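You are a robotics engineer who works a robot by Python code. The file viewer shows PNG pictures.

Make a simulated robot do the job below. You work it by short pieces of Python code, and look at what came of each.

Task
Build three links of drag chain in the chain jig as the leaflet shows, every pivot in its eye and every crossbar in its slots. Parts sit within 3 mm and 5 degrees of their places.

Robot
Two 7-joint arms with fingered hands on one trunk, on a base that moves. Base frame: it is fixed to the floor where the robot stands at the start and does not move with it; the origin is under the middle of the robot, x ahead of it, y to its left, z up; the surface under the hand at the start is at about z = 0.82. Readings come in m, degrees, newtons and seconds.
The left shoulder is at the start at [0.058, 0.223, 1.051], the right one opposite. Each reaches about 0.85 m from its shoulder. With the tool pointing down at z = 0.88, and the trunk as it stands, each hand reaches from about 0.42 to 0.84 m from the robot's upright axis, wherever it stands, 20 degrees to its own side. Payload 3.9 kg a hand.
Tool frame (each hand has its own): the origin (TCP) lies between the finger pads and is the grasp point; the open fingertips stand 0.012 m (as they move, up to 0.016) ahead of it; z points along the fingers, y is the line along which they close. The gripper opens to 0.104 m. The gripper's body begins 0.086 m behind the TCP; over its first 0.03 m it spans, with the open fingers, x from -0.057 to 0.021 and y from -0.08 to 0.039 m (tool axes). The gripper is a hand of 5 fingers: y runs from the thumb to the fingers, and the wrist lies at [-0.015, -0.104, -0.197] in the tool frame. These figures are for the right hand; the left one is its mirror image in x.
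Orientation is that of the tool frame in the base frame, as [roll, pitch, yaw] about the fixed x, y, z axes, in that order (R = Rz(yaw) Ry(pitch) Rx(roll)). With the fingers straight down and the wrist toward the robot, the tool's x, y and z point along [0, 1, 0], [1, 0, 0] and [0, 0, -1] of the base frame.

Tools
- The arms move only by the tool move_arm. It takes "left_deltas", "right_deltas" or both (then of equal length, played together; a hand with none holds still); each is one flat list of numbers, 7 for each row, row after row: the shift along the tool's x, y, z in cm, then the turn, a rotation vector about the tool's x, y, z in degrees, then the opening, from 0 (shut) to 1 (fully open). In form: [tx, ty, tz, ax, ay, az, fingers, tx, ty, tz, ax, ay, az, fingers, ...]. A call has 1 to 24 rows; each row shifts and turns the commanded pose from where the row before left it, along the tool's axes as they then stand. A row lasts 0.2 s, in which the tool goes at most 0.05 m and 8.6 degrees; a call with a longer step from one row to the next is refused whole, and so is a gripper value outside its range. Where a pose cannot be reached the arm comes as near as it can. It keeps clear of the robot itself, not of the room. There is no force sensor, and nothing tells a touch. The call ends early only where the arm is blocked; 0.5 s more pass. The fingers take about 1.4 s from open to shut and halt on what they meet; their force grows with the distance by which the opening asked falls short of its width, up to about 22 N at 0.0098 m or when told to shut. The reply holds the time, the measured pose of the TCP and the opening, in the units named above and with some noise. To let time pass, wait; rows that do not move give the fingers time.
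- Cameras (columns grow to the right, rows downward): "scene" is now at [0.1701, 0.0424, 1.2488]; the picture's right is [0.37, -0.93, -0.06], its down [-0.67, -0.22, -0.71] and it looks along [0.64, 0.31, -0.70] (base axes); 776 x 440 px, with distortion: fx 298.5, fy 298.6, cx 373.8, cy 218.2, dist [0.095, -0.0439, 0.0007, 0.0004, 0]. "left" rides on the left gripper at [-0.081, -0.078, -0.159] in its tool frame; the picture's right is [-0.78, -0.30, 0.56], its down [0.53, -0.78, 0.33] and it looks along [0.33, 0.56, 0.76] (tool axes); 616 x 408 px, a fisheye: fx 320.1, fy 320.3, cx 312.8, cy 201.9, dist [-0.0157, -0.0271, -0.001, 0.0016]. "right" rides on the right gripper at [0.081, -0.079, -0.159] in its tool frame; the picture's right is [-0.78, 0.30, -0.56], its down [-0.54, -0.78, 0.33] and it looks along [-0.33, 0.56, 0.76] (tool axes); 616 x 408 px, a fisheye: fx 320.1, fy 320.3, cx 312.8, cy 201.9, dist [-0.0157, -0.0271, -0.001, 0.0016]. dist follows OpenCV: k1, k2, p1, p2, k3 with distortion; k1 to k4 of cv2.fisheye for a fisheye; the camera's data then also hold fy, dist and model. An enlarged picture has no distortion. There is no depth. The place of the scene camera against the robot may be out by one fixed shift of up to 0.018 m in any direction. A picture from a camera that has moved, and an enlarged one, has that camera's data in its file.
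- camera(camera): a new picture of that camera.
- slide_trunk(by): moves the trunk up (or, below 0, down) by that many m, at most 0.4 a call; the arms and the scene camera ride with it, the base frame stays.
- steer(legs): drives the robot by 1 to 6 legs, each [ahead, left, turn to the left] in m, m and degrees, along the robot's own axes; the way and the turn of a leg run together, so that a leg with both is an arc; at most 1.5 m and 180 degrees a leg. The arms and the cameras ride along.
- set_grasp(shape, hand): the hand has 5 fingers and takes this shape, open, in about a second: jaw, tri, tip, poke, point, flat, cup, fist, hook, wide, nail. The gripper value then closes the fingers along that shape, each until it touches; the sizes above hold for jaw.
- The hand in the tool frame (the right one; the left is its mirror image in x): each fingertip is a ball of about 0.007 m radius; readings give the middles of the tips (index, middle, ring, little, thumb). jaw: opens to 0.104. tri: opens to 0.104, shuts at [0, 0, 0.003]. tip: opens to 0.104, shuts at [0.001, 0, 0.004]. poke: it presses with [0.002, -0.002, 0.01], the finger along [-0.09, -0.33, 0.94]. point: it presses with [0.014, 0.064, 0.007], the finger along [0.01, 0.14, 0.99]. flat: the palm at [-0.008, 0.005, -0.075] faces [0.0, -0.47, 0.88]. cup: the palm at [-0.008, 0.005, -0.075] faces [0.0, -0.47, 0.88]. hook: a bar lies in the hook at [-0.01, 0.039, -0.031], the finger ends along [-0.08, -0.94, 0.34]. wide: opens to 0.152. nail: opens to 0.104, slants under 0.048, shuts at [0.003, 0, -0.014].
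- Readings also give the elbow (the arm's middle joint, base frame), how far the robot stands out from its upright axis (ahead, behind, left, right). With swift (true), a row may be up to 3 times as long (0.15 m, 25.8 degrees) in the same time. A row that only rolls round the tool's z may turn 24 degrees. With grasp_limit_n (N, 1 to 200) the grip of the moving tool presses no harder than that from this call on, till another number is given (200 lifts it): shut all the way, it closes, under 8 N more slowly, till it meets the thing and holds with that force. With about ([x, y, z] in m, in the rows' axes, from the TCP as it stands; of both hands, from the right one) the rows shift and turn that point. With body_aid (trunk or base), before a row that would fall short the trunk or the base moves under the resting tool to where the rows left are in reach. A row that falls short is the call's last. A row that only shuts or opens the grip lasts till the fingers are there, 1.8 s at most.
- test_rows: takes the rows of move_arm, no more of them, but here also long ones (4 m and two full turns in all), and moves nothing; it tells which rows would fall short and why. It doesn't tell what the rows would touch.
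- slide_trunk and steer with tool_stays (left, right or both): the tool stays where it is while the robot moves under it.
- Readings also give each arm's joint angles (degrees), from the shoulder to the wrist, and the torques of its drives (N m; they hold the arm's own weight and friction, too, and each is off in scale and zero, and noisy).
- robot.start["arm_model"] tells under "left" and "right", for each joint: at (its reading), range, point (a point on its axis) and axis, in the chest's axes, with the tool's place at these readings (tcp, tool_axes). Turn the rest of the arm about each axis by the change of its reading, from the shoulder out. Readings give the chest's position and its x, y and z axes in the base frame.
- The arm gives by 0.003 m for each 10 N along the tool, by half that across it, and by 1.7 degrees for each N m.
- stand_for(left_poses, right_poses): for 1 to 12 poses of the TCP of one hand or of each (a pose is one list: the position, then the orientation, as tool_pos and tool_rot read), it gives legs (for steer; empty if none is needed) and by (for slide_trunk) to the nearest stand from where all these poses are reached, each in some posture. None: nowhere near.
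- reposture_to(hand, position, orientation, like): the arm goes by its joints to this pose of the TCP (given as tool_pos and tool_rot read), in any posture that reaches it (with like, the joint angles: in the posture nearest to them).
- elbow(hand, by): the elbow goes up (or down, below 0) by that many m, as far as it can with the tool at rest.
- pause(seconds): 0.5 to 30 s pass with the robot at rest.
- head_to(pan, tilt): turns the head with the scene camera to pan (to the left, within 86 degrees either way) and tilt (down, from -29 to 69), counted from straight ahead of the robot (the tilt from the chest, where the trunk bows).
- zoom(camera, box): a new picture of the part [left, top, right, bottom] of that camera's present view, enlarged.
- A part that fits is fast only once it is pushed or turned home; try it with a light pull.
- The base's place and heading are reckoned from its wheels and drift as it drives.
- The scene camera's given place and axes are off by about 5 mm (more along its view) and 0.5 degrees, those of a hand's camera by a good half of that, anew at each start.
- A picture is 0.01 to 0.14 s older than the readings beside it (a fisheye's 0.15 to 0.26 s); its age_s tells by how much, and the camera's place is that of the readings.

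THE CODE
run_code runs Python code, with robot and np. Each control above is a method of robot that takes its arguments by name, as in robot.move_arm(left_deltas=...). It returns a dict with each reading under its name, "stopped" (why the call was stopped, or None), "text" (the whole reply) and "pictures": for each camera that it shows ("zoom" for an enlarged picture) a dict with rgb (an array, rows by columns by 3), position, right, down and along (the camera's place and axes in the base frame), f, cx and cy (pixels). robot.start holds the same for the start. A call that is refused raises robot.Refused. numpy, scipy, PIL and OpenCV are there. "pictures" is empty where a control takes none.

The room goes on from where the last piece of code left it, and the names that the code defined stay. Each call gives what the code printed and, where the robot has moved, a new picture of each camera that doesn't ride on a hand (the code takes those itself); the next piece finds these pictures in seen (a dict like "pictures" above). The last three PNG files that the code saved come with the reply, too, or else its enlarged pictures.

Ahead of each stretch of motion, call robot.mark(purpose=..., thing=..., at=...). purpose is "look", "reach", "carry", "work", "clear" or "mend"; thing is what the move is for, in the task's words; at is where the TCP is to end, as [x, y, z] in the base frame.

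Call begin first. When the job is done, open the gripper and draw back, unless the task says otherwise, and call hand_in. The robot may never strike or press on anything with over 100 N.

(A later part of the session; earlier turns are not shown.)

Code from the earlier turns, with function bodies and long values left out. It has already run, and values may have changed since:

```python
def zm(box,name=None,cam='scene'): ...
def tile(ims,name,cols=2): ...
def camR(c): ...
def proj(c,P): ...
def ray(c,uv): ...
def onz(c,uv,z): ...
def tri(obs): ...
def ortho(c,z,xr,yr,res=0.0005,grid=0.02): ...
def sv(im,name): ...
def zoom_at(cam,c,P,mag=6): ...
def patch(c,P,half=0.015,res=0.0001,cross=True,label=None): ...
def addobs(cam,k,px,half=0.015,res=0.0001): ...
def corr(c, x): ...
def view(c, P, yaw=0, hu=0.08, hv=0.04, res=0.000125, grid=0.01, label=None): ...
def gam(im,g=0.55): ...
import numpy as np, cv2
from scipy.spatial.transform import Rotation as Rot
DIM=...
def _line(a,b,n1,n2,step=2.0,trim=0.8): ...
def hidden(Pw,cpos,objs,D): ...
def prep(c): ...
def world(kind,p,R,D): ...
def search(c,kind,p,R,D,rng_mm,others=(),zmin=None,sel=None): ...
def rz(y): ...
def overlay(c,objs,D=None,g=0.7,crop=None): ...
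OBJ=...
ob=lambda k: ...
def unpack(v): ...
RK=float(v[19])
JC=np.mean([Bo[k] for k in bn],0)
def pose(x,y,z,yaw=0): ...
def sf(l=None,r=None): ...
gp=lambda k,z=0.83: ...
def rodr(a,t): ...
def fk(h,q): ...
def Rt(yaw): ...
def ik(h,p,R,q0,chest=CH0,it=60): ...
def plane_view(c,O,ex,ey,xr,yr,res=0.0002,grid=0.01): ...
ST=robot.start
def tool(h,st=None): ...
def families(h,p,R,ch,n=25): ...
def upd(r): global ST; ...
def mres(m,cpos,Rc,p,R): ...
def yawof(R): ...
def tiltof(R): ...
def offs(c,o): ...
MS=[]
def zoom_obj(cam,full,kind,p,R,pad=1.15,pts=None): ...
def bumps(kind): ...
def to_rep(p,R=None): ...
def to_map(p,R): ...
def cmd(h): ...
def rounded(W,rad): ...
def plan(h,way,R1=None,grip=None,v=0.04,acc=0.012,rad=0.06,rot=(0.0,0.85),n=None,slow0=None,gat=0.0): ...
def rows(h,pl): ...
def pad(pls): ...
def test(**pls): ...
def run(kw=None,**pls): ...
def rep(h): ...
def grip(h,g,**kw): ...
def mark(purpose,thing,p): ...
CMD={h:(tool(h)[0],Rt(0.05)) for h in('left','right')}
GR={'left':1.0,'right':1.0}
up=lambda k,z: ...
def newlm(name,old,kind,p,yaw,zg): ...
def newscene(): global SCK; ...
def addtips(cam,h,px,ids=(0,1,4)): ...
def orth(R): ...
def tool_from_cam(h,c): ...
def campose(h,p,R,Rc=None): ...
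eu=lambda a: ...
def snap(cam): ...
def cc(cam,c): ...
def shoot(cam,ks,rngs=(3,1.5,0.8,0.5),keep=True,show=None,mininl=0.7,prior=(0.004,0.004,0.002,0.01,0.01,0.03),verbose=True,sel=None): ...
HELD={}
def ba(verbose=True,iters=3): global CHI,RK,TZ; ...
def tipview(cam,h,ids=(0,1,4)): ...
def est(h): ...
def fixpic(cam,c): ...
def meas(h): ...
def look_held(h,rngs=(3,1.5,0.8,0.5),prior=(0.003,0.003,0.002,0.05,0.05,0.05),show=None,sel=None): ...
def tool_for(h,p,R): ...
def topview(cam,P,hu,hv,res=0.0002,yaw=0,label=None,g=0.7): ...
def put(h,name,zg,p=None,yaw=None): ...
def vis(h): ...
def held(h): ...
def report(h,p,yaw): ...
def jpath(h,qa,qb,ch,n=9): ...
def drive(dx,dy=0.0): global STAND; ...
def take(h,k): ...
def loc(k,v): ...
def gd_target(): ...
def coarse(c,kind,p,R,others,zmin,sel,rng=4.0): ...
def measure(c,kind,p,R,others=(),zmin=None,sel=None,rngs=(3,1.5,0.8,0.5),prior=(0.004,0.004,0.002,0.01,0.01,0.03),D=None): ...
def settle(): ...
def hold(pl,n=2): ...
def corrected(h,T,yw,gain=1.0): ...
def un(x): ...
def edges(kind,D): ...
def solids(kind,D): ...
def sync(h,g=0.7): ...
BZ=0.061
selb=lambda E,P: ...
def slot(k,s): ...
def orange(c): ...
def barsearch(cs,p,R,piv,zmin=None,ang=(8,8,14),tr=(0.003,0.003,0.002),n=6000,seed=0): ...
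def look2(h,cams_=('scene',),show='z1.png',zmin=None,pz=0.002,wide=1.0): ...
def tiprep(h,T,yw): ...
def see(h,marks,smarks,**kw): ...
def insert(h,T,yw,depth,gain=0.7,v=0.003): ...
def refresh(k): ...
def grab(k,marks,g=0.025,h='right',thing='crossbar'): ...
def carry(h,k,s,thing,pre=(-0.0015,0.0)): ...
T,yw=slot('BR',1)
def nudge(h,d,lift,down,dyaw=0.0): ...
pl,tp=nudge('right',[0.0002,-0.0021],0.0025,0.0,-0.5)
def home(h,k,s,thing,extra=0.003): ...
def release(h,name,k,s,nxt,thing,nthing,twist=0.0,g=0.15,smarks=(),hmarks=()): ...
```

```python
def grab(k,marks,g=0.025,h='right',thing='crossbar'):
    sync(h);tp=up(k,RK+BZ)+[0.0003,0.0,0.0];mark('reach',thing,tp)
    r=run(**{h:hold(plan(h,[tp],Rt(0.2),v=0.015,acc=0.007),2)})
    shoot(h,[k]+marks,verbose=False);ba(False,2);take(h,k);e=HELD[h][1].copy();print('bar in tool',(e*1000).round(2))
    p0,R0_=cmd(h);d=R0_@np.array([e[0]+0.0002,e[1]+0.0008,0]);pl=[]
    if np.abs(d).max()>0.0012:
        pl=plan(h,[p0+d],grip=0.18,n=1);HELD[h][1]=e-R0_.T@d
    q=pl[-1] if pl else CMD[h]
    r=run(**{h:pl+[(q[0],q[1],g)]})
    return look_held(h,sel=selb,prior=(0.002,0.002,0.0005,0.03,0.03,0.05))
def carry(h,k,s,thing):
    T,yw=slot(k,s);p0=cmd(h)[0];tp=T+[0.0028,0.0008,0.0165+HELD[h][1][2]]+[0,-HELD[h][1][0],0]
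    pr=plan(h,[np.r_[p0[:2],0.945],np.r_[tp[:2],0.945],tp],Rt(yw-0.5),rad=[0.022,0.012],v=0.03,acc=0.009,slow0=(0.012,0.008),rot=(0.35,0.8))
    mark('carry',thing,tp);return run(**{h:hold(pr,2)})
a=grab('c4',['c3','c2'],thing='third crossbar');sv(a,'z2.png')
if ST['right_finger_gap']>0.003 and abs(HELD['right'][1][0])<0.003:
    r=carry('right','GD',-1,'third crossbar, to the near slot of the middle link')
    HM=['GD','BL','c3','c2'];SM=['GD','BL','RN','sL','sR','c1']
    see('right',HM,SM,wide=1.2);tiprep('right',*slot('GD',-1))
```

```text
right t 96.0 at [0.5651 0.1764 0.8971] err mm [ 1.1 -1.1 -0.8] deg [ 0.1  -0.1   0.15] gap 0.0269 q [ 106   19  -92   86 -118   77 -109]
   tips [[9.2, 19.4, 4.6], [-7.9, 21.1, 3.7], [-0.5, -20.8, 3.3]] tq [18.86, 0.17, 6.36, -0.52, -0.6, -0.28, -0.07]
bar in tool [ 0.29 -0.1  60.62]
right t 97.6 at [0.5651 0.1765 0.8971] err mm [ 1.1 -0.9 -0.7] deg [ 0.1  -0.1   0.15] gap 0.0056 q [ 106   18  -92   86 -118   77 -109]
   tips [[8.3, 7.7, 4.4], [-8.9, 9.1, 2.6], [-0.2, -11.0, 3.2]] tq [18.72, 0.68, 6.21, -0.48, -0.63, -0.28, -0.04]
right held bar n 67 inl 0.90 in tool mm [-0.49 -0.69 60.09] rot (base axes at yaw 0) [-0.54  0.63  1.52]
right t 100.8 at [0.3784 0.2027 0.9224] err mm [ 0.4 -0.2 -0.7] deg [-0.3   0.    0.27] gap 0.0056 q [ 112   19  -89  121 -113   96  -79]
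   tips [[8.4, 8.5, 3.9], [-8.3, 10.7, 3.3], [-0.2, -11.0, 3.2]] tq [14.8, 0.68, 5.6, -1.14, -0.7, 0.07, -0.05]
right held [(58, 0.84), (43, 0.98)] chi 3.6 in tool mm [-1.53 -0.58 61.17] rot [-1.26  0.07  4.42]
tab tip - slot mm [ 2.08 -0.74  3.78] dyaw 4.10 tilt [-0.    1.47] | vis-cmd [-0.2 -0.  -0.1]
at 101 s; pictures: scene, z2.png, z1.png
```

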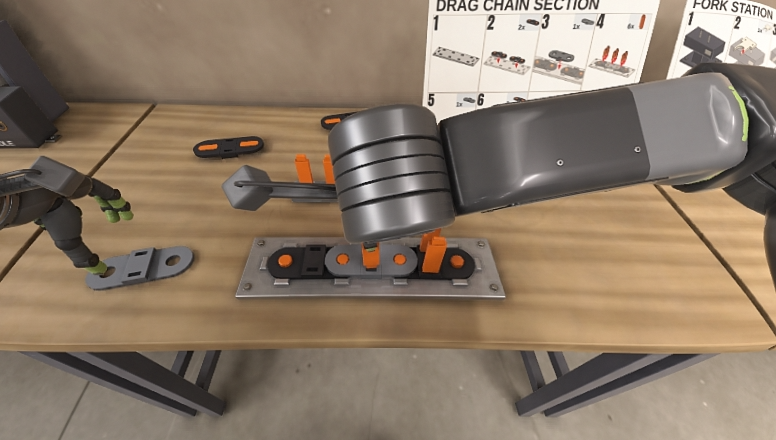

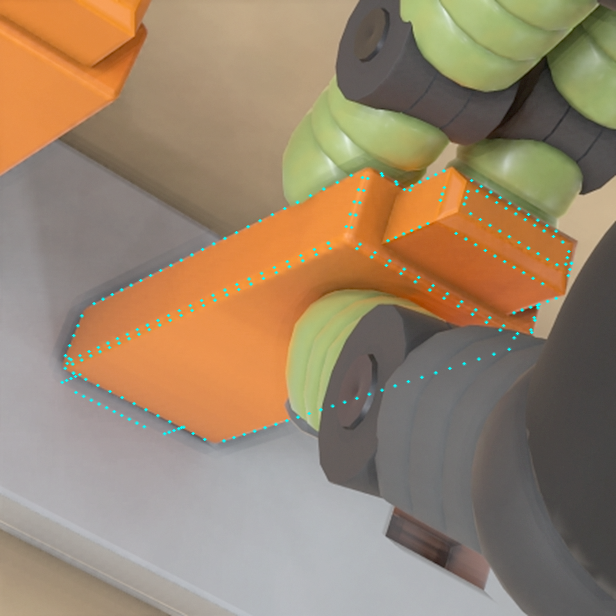

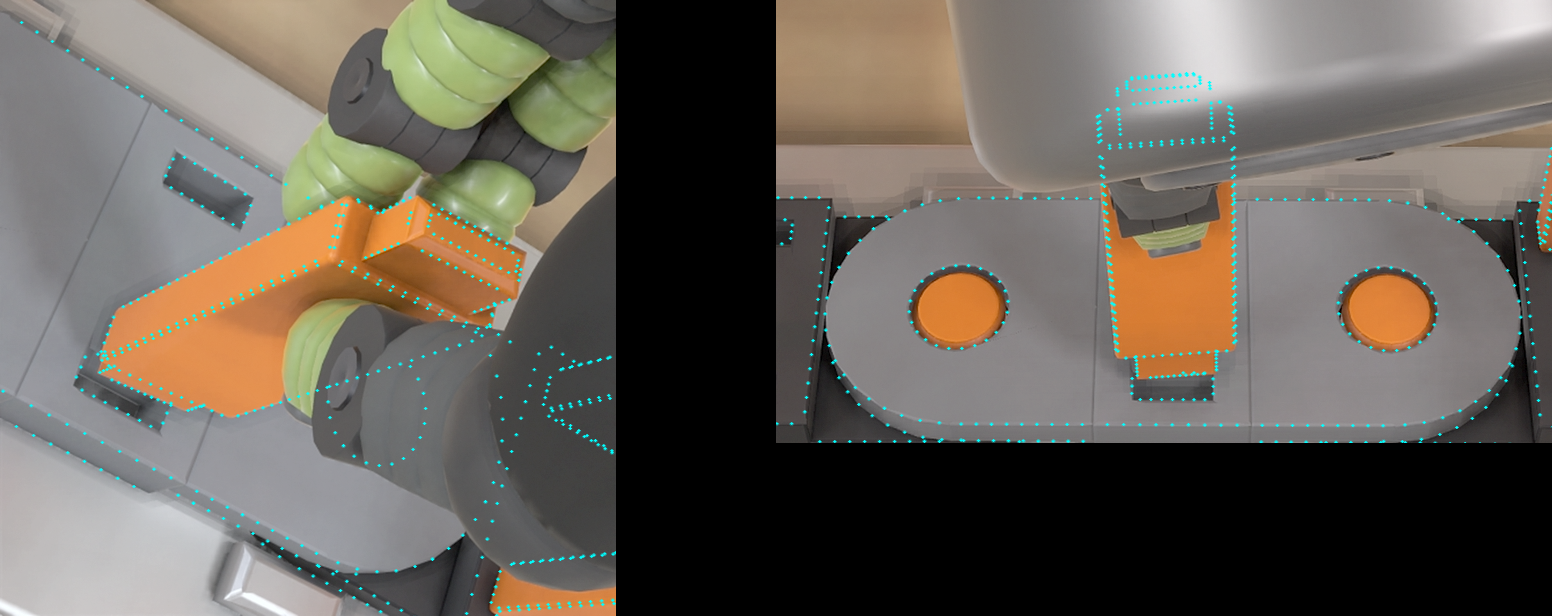

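```python
def align(h,k,s,thing,tipz=0.001,gain=0.85):
    T,yw=slot(k,s);kind,q,R=held(h);p,Rv=vis(h);pc,Rc=cmd(h);tip=q+R@[0,0,-DIM['tl']/1000]
    dR=Rot.from_rotvec(Rot.from_matrix(rz(yw)@R.T).as_rotvec()*gain).as_matrix()
    b=pc+(T+[0,0,tipz]-dR@(tip-p)-p);a=b.copy();a[2]+=0.6*(tip[2]-T[2]-tipz)
    R1=to_rep(JC,dR@Rc)[1];mark('carry',thing,b)
    return run(**{h:hold([(to_rep(a),R1,GR[h]),(to_rep(b),R1,GR[h])],2)})
r=align('right','GD',-1,'third crossbar, to the near slot of the middle link')
see('right',HM,SM,wide=0.7);e=tiprep('right',*slot('GD',-1))
```

```text
right t 101.7 at [0.3762 0.2018 0.9203] err mm [ 0.  -0.3  0.5] deg [-0.05 -0.    0.15] gap 0.0056 q [ 112   18  -89  121 -113   98  -75]
   tips [[8.4, 8.5, 3.9], [-8.3, 10.7, 3.3], [-0.2, -11.0, 3.2]] tq [14.77, 0.25, 5.59, -1.0, -0.67, 0.14, -0.08]
right held [(85, 0.91), (38, 1.0)] chi 0.7 in tool mm [-1.44 -1.26 60.4 ] rot [-1.38  0.61  3.79]
tab tip - slot mm [-1.22  0.29  1.35] dyaw -0.07 tilt [0.63 0.1 ] | vis-cmd [-0.5 -0.1 -0.5]
at 102 s; pictures: scene, z1.png
```

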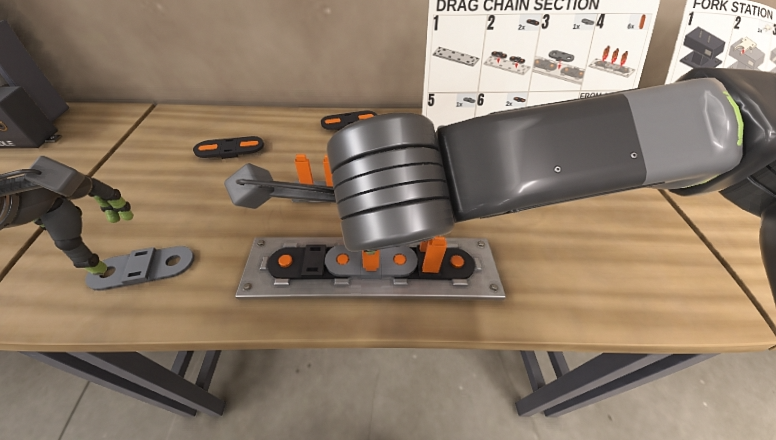

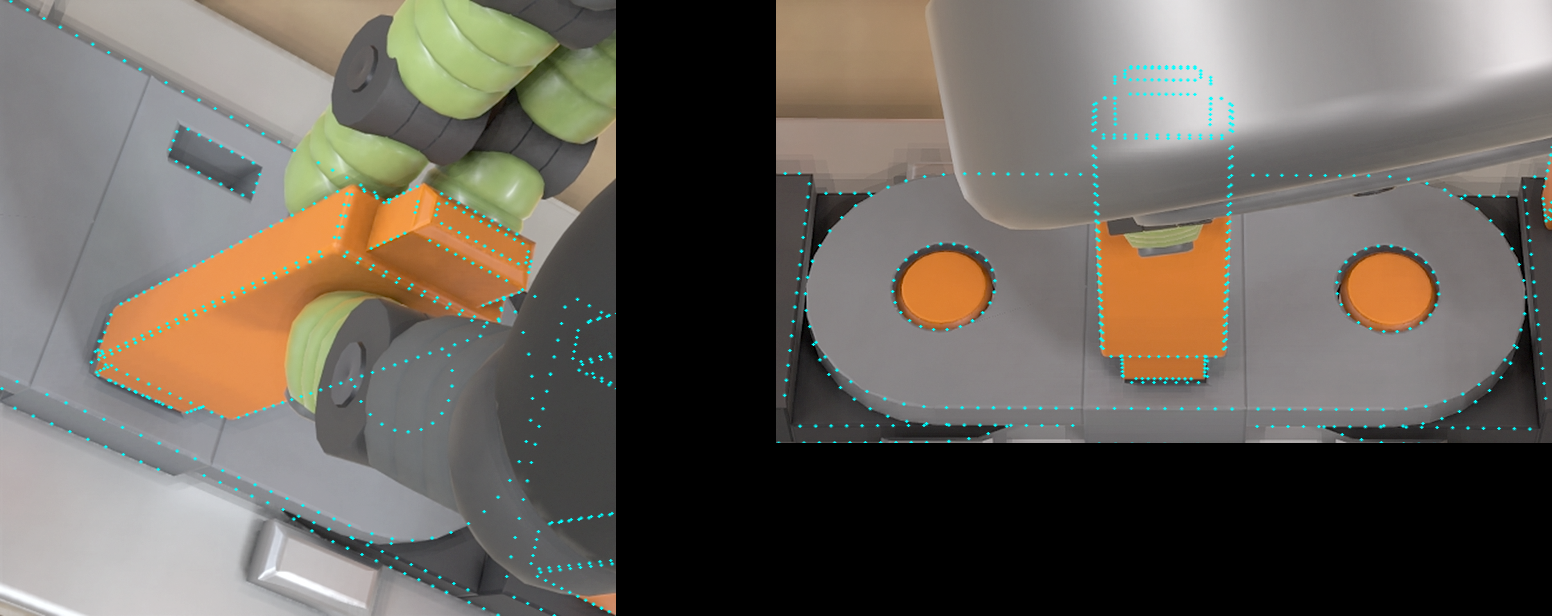

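```python
def feed(h,k,s,thing,e,depth=0.0035,gain=0.9):
    pc,Rc=cmd(h);d=np.r_[-e[:2]*gain,0];dz=e[2]+depth;R1=CMD[h][1];g=GR[h]
    pl=[(to_rep(pc+d+[0,0,-dz*f]),R1,g) for f in(0.15,0.55,1.0)];mark('work',thing,pc+d-[0,0,dz])
    return run(**{h:hold(pl,2)})
r=feed('right','GD',-1,'third crossbar, into the near slot of the middle link',e)
T,yw=slot('GD',-1);see('right',HM,SM,wide=0.7,zmin=T[2]+0.0003,pz=0.004);e=tiprep('right',*slot('GD',-1))
```

```text
right t 102.8 at [0.3776 0.2015 0.9145] err mm [ 0.8 -0.4 -1.5] deg [-0.05 -0.    0.25] gap 0.0056 q [ 111   19  -89  121 -114   97  -75]
   tips [[8.4, 8.5, 3.9], [-8.3, 10.7, 3.3], [-0.2, -11.0, 3.2]] tq [14.52, 0.57, 5.97, -0.56, -0.75, 0.22, 0.02]
right held [(71, 0.94), None] chi 0.0 in tool mm [-1.23 -1.52 60.15] rot [-1.27  0.72  3.63]
tab tip - slot mm [ 0.15 -0.26 -3.63] dyaw -0.16 tilt [0.77 0.06] | vis-cmd [ 0.1 -0.5 -0.9]
at 103 s; pictures: scene, z1.png
```

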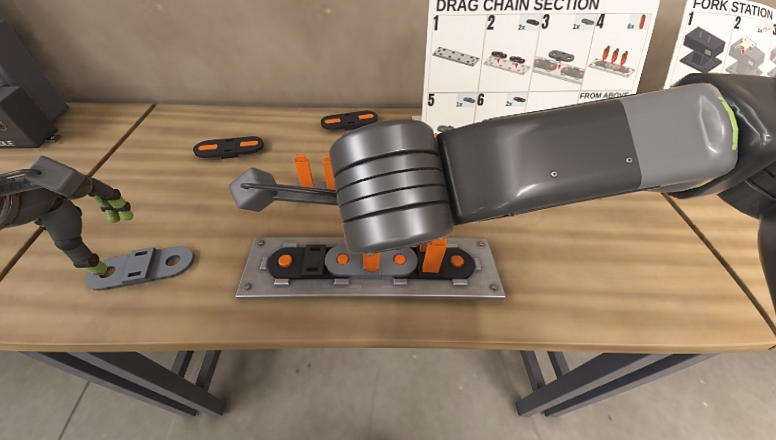

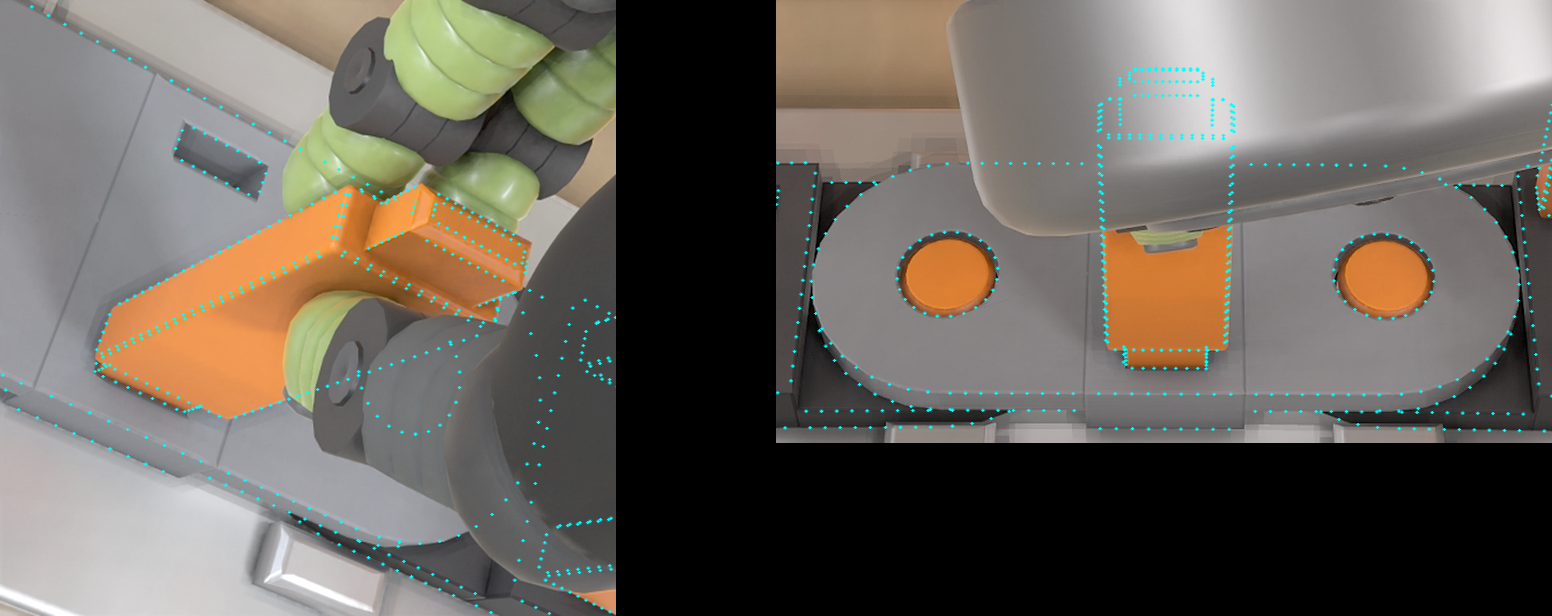

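```python
r=home('right','GD',-1,'third crossbar, into the near slot of the middle link')
see('right',HM,SM,wide=0.5,zmin=T[2]+0.0001,pz=0.006);e=report('right',*slot('GD',-1))
```

```text
right t 104.2 at [0.3778 0.2026 0.9071] err mm [1.1 1.  2.8] deg [ 0.05 -0.11  0.25] gap 0.0061 q [ 110   18  -90  122 -116   97  -74]
   tips [[8.7, 7.9, 4.1], [-7.8, 9.7, 3.0], [-0.6, -11.3, 2.4]] tq [13.4, 1.08, 4.43, -0.72, -0.24, 0.14, -0.06]
right held [(49, 0.84), None] chi 0.0 in tool mm [-1.63 -0.84 60.1 ] rot [-1.25  0.5   5.04]
held - target mm [ 0.22 -0.23 -0.04] dyaw 1.23 tilt [ 0.39 -0.06] | vis-cmd [-0.2 -0.1  2. ]
at 104 s; pictures: scene, z1.png
```

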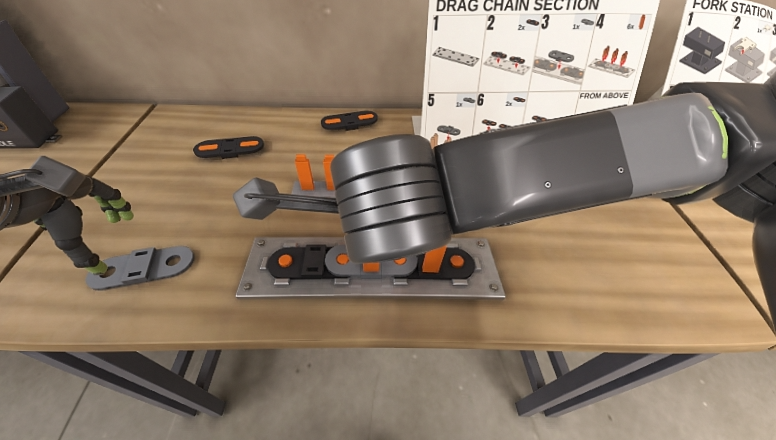

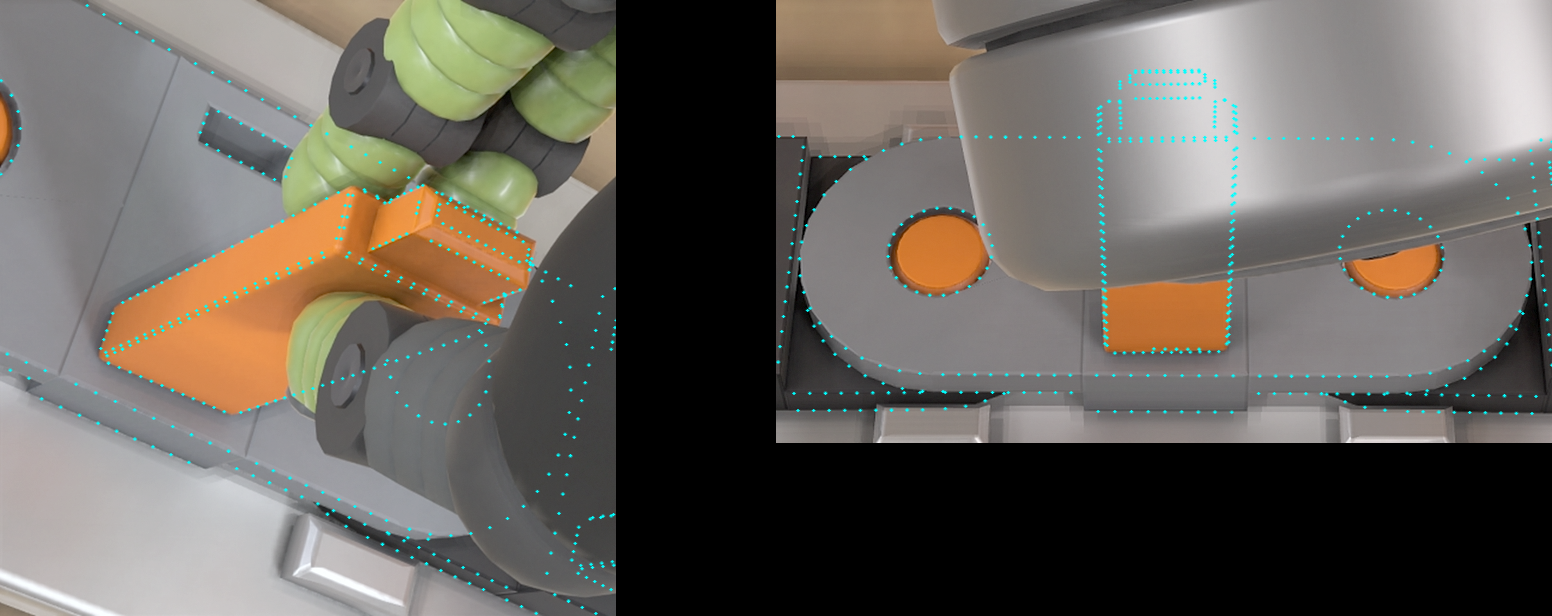

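```python
release('right','MN','GD',-1,'c3','third crossbar','fourth crossbar',-1.0,g=0.18,smarks=['MN','RN','BR','GD','BL','sL','c1'],hmarks=['c3','c2','c1'])
a=grab('c3',['c2','c1'],thing='fourth crossbar');sv(a,'z2.png')
```

```text
right t 105.9 at [0.3771 0.2014 0.9058] err mm [ 0.9 -0.2 -1.1] deg [ 0.04 -0.11  0.35] gap 0.0173 q [ 110   18  -90  122 -115   97  -73]
   tips [[8.8, 15.7, 3.4], [-7.7, 15.9, 3.4], [0.3, -17.6, 2.9]] tq [14.94, 0.97, 5.85, -1.0, -0.66, 0.12, -0.03]
right t 108.9 at [0.5645 0.2265 0.9443] err mm [ 0.5 -0.9 -1.5] deg [-0.1  -0.2   0.04] gap 0.0236 q [ 110   10  -89   78 -115   81 -110]
   tips [[9.3, 19.4, 3.4], [-8.0, 20.0, 4.2], [-0.2, -20.6, 2.6]] tq [18.9, 1.53, 6.15, -0.54, -0.65, -0.26, -0.01]
scene MN n 54 inl 1.00 d [ 0.1 -0.2  0.4] dyaw 1.19 [0.09 0.09] 
scene RN n 97 inl 0.98 d [-0.2  0.1  0.3] dyaw -0.03 [-0.04 -0.  ] 
scene BR n 130 inl 0.91 d [-0.8  0.7  1.5] dyaw -0.14 [0.33 0.28] 
scene GD n 180 inl 0.92 d [ 0.1 -0.1  0. ] dyaw 0.06 [-0.38 -0.05] 
scene BL n 185 inl 0.94 d [ 0.2  0.1 -0.2] dyaw -0.01 [-0.16  0.08] 
scene sL n 183 inl 0.95 d [ 0.   0.1 -0.2] dyaw -0.03 [0.01 0.1 ] 
scene c1 n 86 inl 1.00 d [ 0.5  0.2 -0.7] dyaw -0.26 [0.2  0.05] 
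right c3 n 90 inl 0.96 d [-0.5  0.1  0.8] dyaw 0.05 [-0.08  0.05] 
right c2 n 76 inl 0.99 d [-0.3  0.   0.5] dyaw 0.19 [-0.05 -0.03] 
right c1 n 63 inl 0.92 d [-0.2 -0.1 -0.5] dyaw 0.16 [0.09 0.09] 
chi2 med/max 1.4 24.4 [('left@52.9', 'c3', 20), ('left@54.4', 'c3', 24)] TZ 0.8203 RK 0.8365 off 3 [ 0.48 -4.35] -0.261
  cal {'left': ([-2.6, 0.1, -1.4], [0.14, -0.3, 0.1]), 'right': ([0.3, 1.8, -2.2], [0.17, -0.15, 0.25])}
MN ['bar', array([0.3756, 0.2012, 0.8464]), 1.3164676379468383]
BR ['bu', array([0.3943, 0.111 , 0.8324]), -0.6965500965075062]
GD ['gd', array([0.3945, 0.2015, 0.8324]), 0.08428761792446114]
BL ['bu', array([0.3941, 0.2919, 0.8324]), 0.7098165450453718]
right t 110.6 at [0.5641 0.2266 0.8972] err mm [-0.9 -0.8 -0.6] deg [-0.1  -0.2   0.04] gap 0.0236 q [ 106   10  -92   80 -118   78 -107]
   tips [[9.3, 19.4, 3.4], [-8.0, 20.0, 4.2], [-0.2, -20.6, 2.6]] tq [19.03, 1.12, 6.46, -0.29, -0.58, -0.27, -0.08]
bar in tool [-0.05 -0.14 61.16]
right t 112.0 at [0.5641 0.2266 0.8972] err mm [-0.9 -0.8 -0.6] deg [-0.1  -0.2   0.04] gap 0.0056 q [ 106   10  -92   80 -118   78 -107]
   tips [[8.7, 9.5, 3.9], [-8.2, 11.5, 3.2], [-0.5, -9.0, 3.6]] tq [18.98, 0.44, 6.38, -0.09, -0.66, -0.24, -0.03]
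right held bar n 51 inl 0.86 in tool mm [ 0.25 -0.21 60.89] rot (base axes at yaw 0) [0.76 1.18 3.86]
at 112 s; pictures: scene, z1.png, z2.png
```

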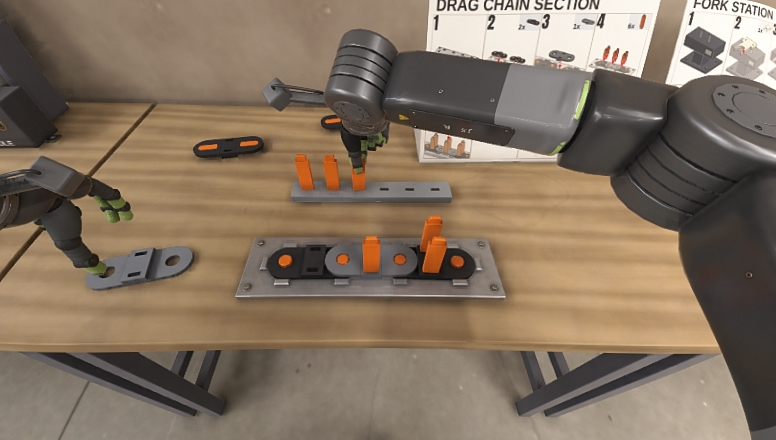

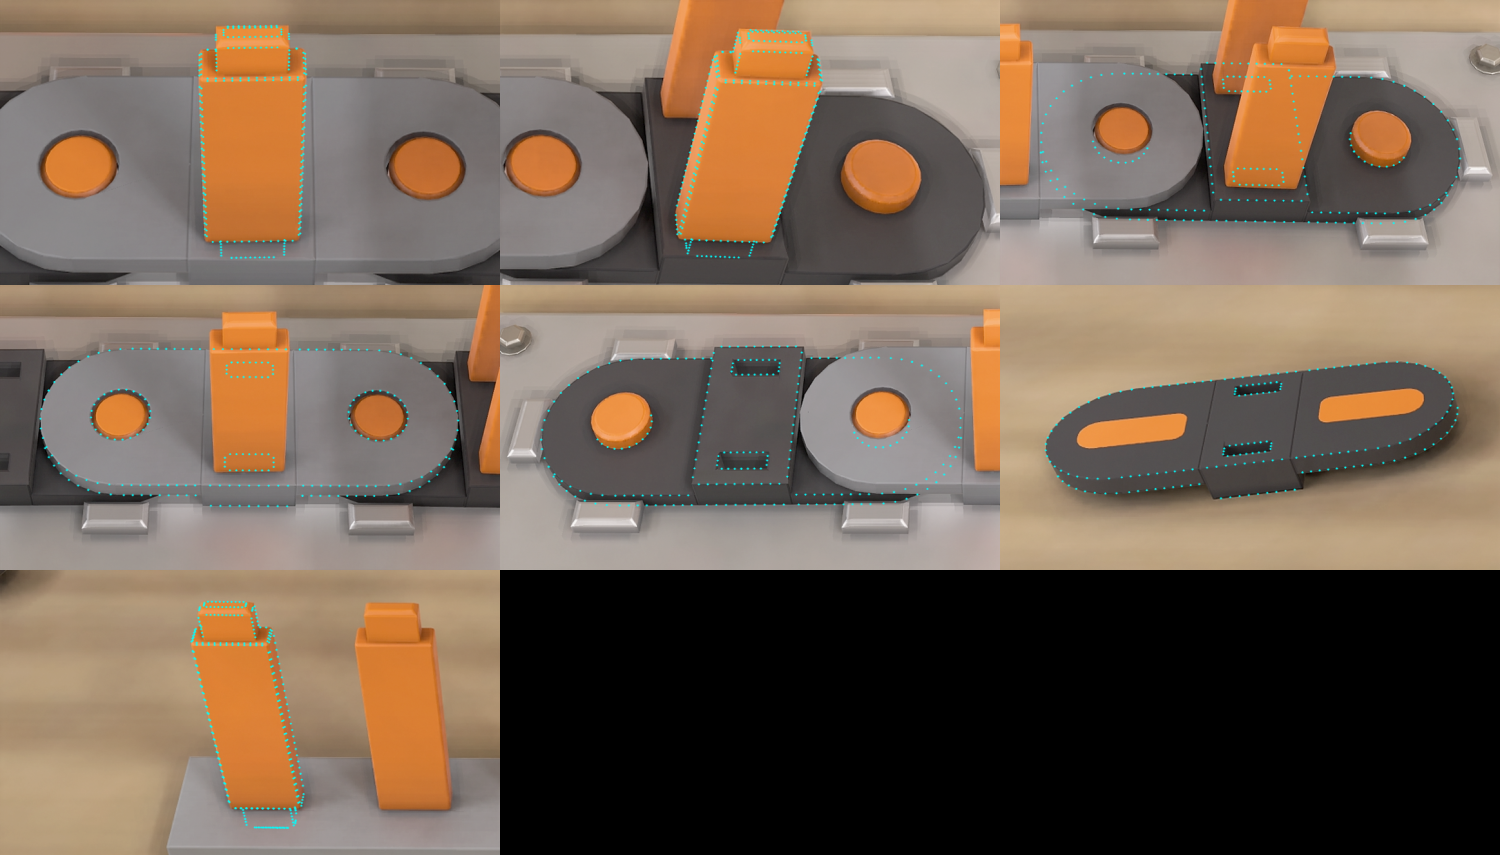

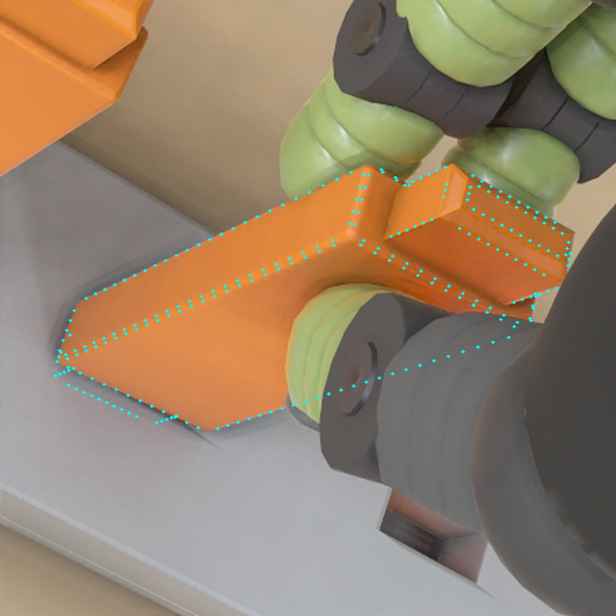

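```python
def carry(h,k,s,thing):
    T,yw=slot(k,s);p0=cmd(h)[0];tp=T+[0.0020,0.0006,0.0165+HELD[h][1][2]]+[0,-HELD[h][1][0],0]
    gy=np.degrees(Rot.from_matrix(Rt(0)@HELD[h][2]).as_rotvec())[2]
    pr=plan(h,[np.r_[p0[:2],0.945],np.r_[tp[:2],0.945],tp],Rt(yw-1.5-0.7*gy),rad=[0.022,0.012],v=0.03,acc=0.009,slow0=(0.012,0.008),rot=(0.35,0.8))
    mark('carry',thing,tp);return run(**{h:hold(pr,2)})
r=carry('right','GD',1,'fourth crossbar, to the far slot of the middle link')
HM=['GD','BL','MN','c2'];SM=['BL','RN','MN','sL','sR','c1']
see('right',HM,SM,wide=1.2,cams_=(),pz=0.0006);e=tiprep('right',*slot('GD',1))
```

```text
right t 114.7 at [0.4149 0.2024 0.9237] err mm [-1.2  1.1  0.2] deg [0.01 0.1  0.36] gap 0.0057 q [ 112   18  -90  114 -114   95  -82]
   tips [[8.3, 9.0, 4.1], [-9.0, 11.2, 3.7], [-0.5, -9.0, 3.6]] tq [15.52, 1.48, 5.89, -1.25, -0.67, 0.02, -0.07]
right held [(81, 0.89)] chi 0.0 in tool mm [-0.22 -1.12 60.93] rot [0.06 1.79 3.51]
tab tip - slot mm [-0.02  0.75  5.29] dyaw -0.38 tilt [ 1.91 -0.2 ] | vis-cmd [-0.4  0.4  0.3]
at 115 s; pictures: scene, z1.png
```

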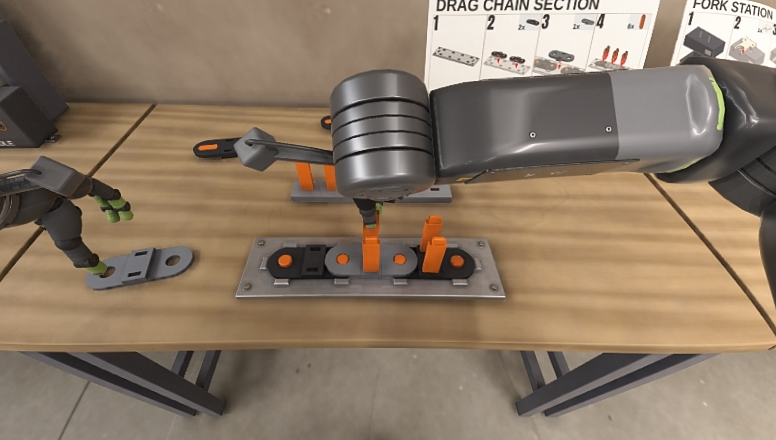

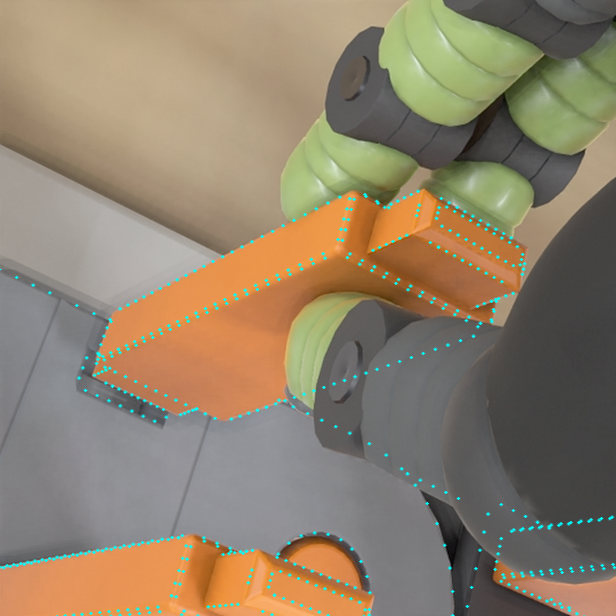

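```python
r=align('right','GD',1,'fourth crossbar, to the far slot of the middle link',gain=0.7)
see('right',HM,SM,wide=0.7,cams_=(),pz=0.0006);e=tiprep('right',*slot('GD',1))
```

```text
right t 115.6 at [0.4136 0.2019 0.9187] err mm [-0.4  1.3 -1.3] deg [0.14 0.04 0.19] gap 0.0057 q [ 112   18  -90  115 -116   95  -81]
   tips [[8.3, 9.0, 4.1], [-9.0, 11.2, 3.7], [-0.5, -9.0, 3.6]] tq [15.92, 0.31, 6.11, -0.82, -0.72, 0.05, -0.04]
scene sR n 62 inl 0.66 d [ 0.2  0.  -0.2] dyaw 0.17 [-0.24 -0.04] DROPPED
right held [(84, 0.94)] chi 0.0 in tool mm [-0.24 -1.22 60.88] rot [0.05 1.81 3.47]
tab tip - slot mm [-0.52  0.51  0.77] dyaw -0.40 tilt [ 0.49 -0.13] | vis-cmd [-0.9  0.9  0.1]
at 116 s; pictures: scene, z1.png
```

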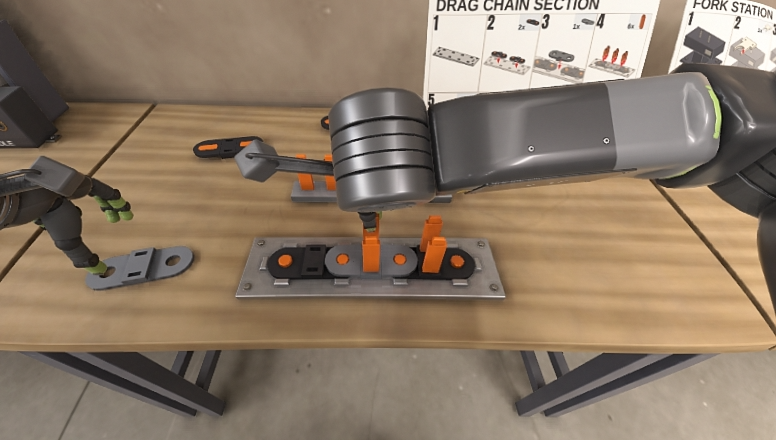

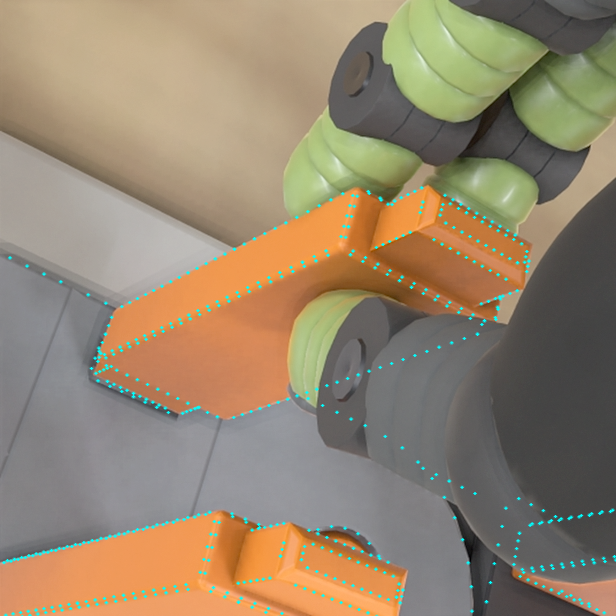

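```python
def entered(e): return e[2]<-0.0026 and np.abs(e[:2]).max()<0.0008
th='fourth crossbar, into the far slot of the middle link'
r=feed('right','GD',1,th,e)
T,yw=slot('GD',1);see('right',HM,SM[:4],wide=0.7,cams_=(),zmin=T[2]+0.0003,pz=0.002,show='z2.png');e=tiprep('right',*slot('GD',1))
if entered(e):
    r=home('right','GD',1,th)
    see('right',HM,SM[:4],wide=0.5,cams_=(),zmin=T[2]+0.0001,pz=0.004);e=report('right',*slot('GD',1))
```

```text
right t 116.7 at [0.4139 0.2008 0.9153] err mm [-0.8 -0.   0.4] deg [0.14 0.04 0.19] gap 0.0052 q [ 111   18  -91  115 -116   95  -80]
   tips [[7.8, 9.3, 3.9], [-9.3, 10.5, 3.8], [-0.9, -9.9, 2.6]] tq [14.84, 1.04, 5.85, -0.83, -0.84, 0.04, -0.04]
right held [(53, 0.79)] chi 0.1 in tool mm [-0.05 -1.55 60.48] rot [0.12 1.77 5.04]
tab tip - slot mm [-0.19 -0.4  -2.81] dyaw 1.18 tilt [ 0.51 -0.19] | vis-cmd [-0.6  0.2  0.3]
right t 118.0 at [0.4136 0.2002 0.9067] err mm [-0.4 -0.8  3.3] deg [ 0.24 -0.07  0.19] gap 0.0059 q [ 110   18  -92  116 -118   94  -80]
   tips [[7.8, 9.3, 3.9], [-9.6, 10.1, 3.0], [-0.9, -9.9, 2.6]] tq [13.54, 0.57, 4.63, -0.78, -0.15, 0.16, -0.14]
right held [(53, 0.66)] chi 0.0 in tool mm [ 0.03 -2.01 60.01] rot [0.53 2.27 4.3 ]
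held - target mm [-0.48  0.09 -0.11] dyaw 0.50 tilt [ 0.86 -0.75] | vis-cmd [-0.4  0.3  2.8]
at 118 s; pictures: scene, z2.png, z1.png
```

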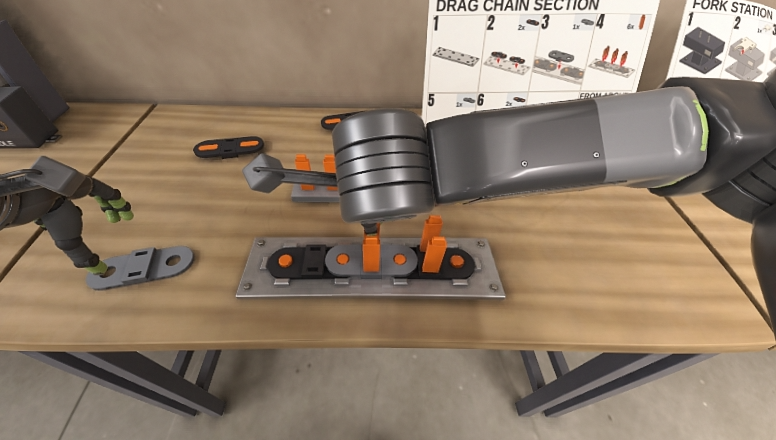

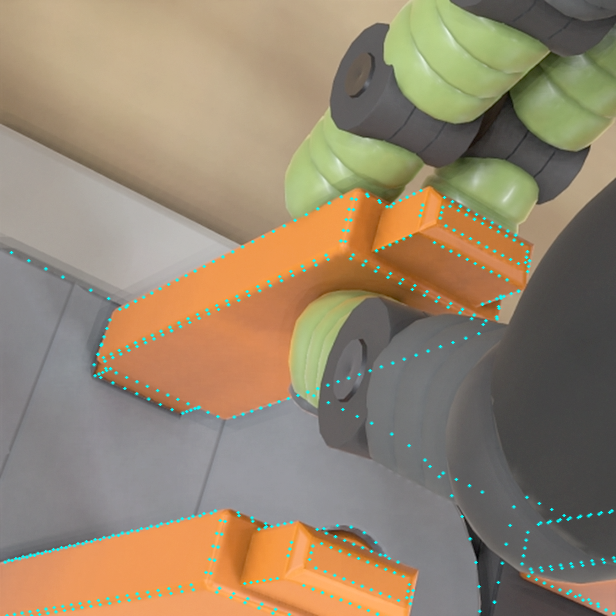

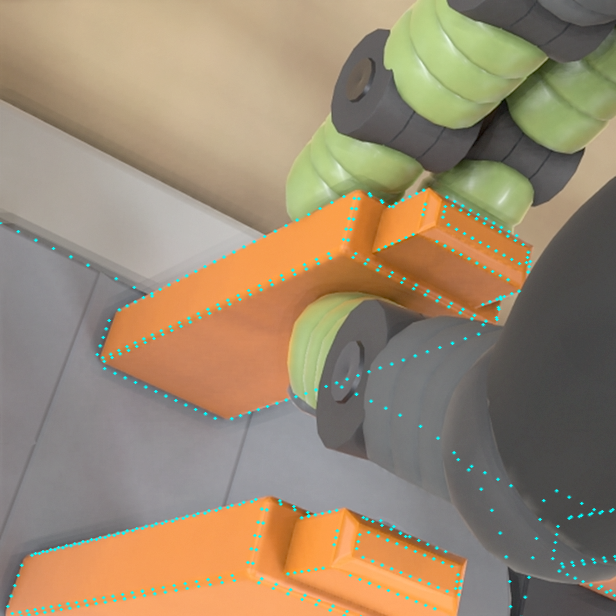

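```python
release('right','MF','GD',1,'c2','fourth crossbar','fifth crossbar',0.0,g=0.15,smarks=['MN','MF','RN','RF','GD','BL','gU','sL'],hmarks=['c2','c1'])
test(right=plan('right',[up('c2',0.897),up('c2',0.945),[0.376,0.292,0.945],[0.376,0.292,0.903]],Rt(-3),rad=0.01))
test(right=plan('right',[up('c1',0.975),up('c1',0.897),up('c1',0.945),[0.414,0.292,0.945],[0.414,0.292,0.903]],Rt(0),rad=0.01))
```

```text
right t 119.7 at [0.4138 0.2006 0.9058] err mm [-0.4 -0.9  0.9] deg [0.04 0.04 0.09] gap 0.0154 q [ 110   18  -92  116 -118   94  -80]
   tips [[8.5, 13.4, 4.6], [-8.9, 15.4, 3.4], [0.1, -15.2, 2.5]] tq [15.6, 0.97, 5.73, -0.47, -0.71, 0.12, -0.07]
right t 122.5 at [0.5637 0.2772 0.945 ] err mm [-0.8  0.5  0.1] deg [-0.2   0.2   0.13] gap 0.0257 q [ 111    1  -90   70 -114   81 -110]
   tips [[8.8, 20.1, 4.0], [-8.2, 20.2, 4.0], [0.3, -21.1, 3.1]] tq [19.13, 1.89, 5.68, -0.34, -0.69, -0.28, -0.04]
scene MN n 63 inl 0.94 d [-0.2 -0.   0.3] dyaw -0.22 [-0.05  0.03] 
scene MF not seen
scene RN n 97 inl 1.00 d [-0.2  0.1  0.2] dyaw 0.02 [-0.03 -0.01] 
scene RF n 62 inl 1.00 d [ 0.1 -0.1 -1.3] dyaw 0.00 [ 0.21 -0.13] 
scene GD n 183 inl 0.91 d [ 0.  -0.1  0. ] dyaw -0.08 [-0.23  0.04] 
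scene BL n 185 inl 0.97 d [ 0.3  0.1 -0.4] dyaw -0.03 [-0.15  0.1 ] 
scene gU n 253 inl 0.95 d [-0.7 -1.   0.7] dyaw -0.06 [-0.18  0.14] 
scene sL n 184 inl 0.93 d [ 0.8  0.5 -0.6] dyaw -0.03 [0.03 0.09] 
right c2 n 91 inl 0.99 d [ 0.3 -0.3  0.8] dyaw 0.05 [-0.07  0.09] 
right c1 n 79 inl 0.99 d [ 0.3 -0.5  0.2] dyaw 0.30 [-0.   -0.01] 
chi2 med/max 1.3 104.6 [('left@52.9', 'c3', 20), ('left@54.4', 'c3', 24), ('scene25', 'c1', 105)] TZ 0.8203 RK 0.8365 off 3 [ 0.5  -4.29] -0.27
  cal {'left': ([-2.6, 0.1, -1.4], [0.15, -0.3, 0.1]), 'right': ([0.3, 1.7, -2.3], [0.16, -0.16, 0.27])}
MF ['bar', array([0.4135, 0.2015, 0.8465]), 0.08126846079766226]
BR ['bu', array([0.3943, 0.111 , 0.8324]), -0.7118791505302281]
GD ['gd', array([0.3945, 0.2015, 0.8324]), 0.0713987444094758]
BL ['bu', array([0.3941, 0.2919, 0.8324]), 0.7111080633272322]
{'right': 11} every row is in reach
right fingertips at the last pose, as now bent (base frame): [[0.396, 0.304, 0.899], [0.395, 0.286, 0.899], [0.367, 0.271, 0.958], [0.365, 0.26, 0.965], [0.354, 0.297, 0.9]]
{'right': 12} every row is in reach
right fingertips at the last pose, as now bent (base frame): [[0.433, 0.305, 0.899], [0.433, 0.287, 0.899], [0.406, 0.271, 0.958], [0.405, 0.26, 0.965], [0.392, 0.296, 0.9]]
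at 123 s; pictures: scene, z1.png
```

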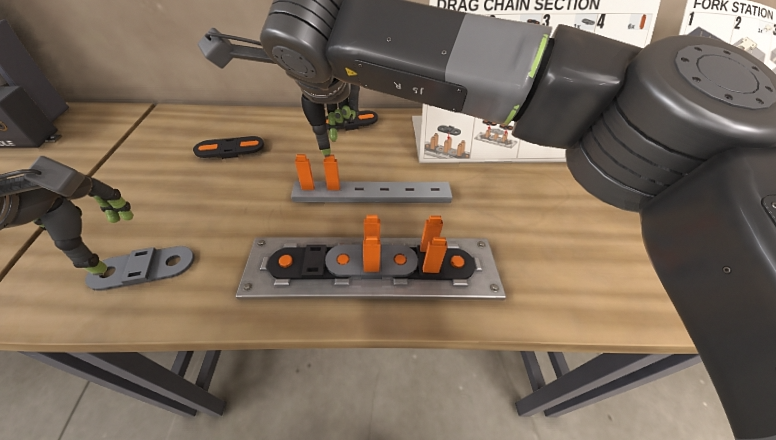

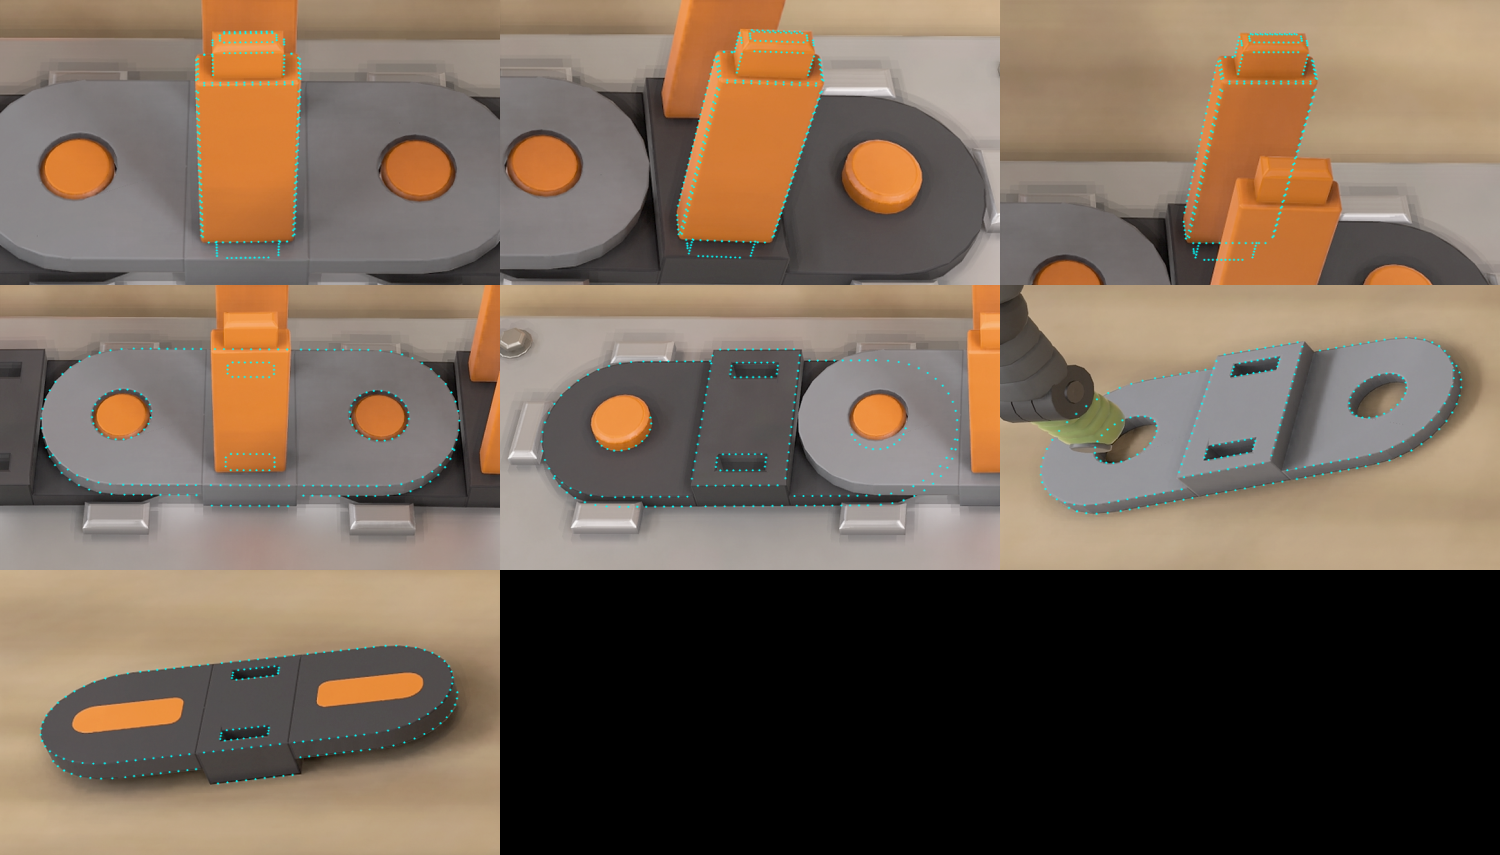

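```python
MS[:]=[m for m,c in zip(MS,CHI) if c<20]
a=grab('c2',['c1','sL'],thing='fifth crossbar');sv(a,'z2.png')
if ST['right_finger_gap']>0.003 and abs(HELD['right'][1][0])<0.003:
    r=carry('right','BL',-1,'fifth crossbar, to the near slot of the left link')
    HM=['BL','GD','c1'];SM=['BL','GD','BR','RN','gU','sL']
    see('right',HM,SM,wide=1.2);e=tiprep('right',*slot('BL',-1))
```

```text
right t 124.2 at [0.5644 0.2767 0.8974] err mm [-0.  -0.5 -0.1] deg [-0.2   0.2   0.13] gap 0.0257 q [ 107    2  -93   72 -118   77 -107]
   tips [[8.8, 20.1, 4.0], [-8.2, 20.2, 4.0], [0.3, -21.1, 3.1]] tq [19.03, 1.72, 5.89, -0.53, -0.68, -0.2, -0.02]
bar in tool [ 1.01 -1.08 61.56]
right t 126.1 at [0.5641 0.2784 0.8973] err mm [-0.   0.6 -0.3] deg [-0.2   0.2   0.13] gap 0.0058 q [ 107    2  -93   71 -118   77 -107]
   tips [[8.0, 8.0, 3.7], [-8.6, 7.8, 3.2], [-0.3, -10.6, 3.1]] tq [19.4, 1.44, 5.84, -0.5, -0.65, -0.24, -0.01]
right held bar n 71 inl 0.93 in tool mm [-1.   -0.93 60.76] rot (base axes at yaw 0) [ 0.83 -0.28 -1.99]
right t 129.5 at [0.3781 0.2924 0.9233] err mm [ 2.1 -1.7 -0.5] deg [0.1  0.   0.12] gap 0.006 q [ 113    3  -89  107 -113   96  -78]
   tips [[8.5, 7.9, 4.3], [-7.9, 8.4, 3.8], [0.8, -11.8, 3.3]] tq [15.51, 1.88, 6.28, -1.28, -0.67, 0.07, -0.05]
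scene sL n 57 inl 0.56 d [-0.8  3.2  1.6] dyaw 0.06 [-0.   -0.02] DROPPED
right held [(82, 0.89), (76, 0.96)] chi 4.3 in tool mm [-0.37 -2.94 60.3 ] rot [ 0.61  1.64 -1.31]
tab tip - slot mm [-0.24  0.4   4.93] dyaw -1.41 tilt [ 1.64 -0.66] | vis-cmd [ 1.  -1.  -0.5]
at 129 s; pictures: scene, z2.png, z1.png
```

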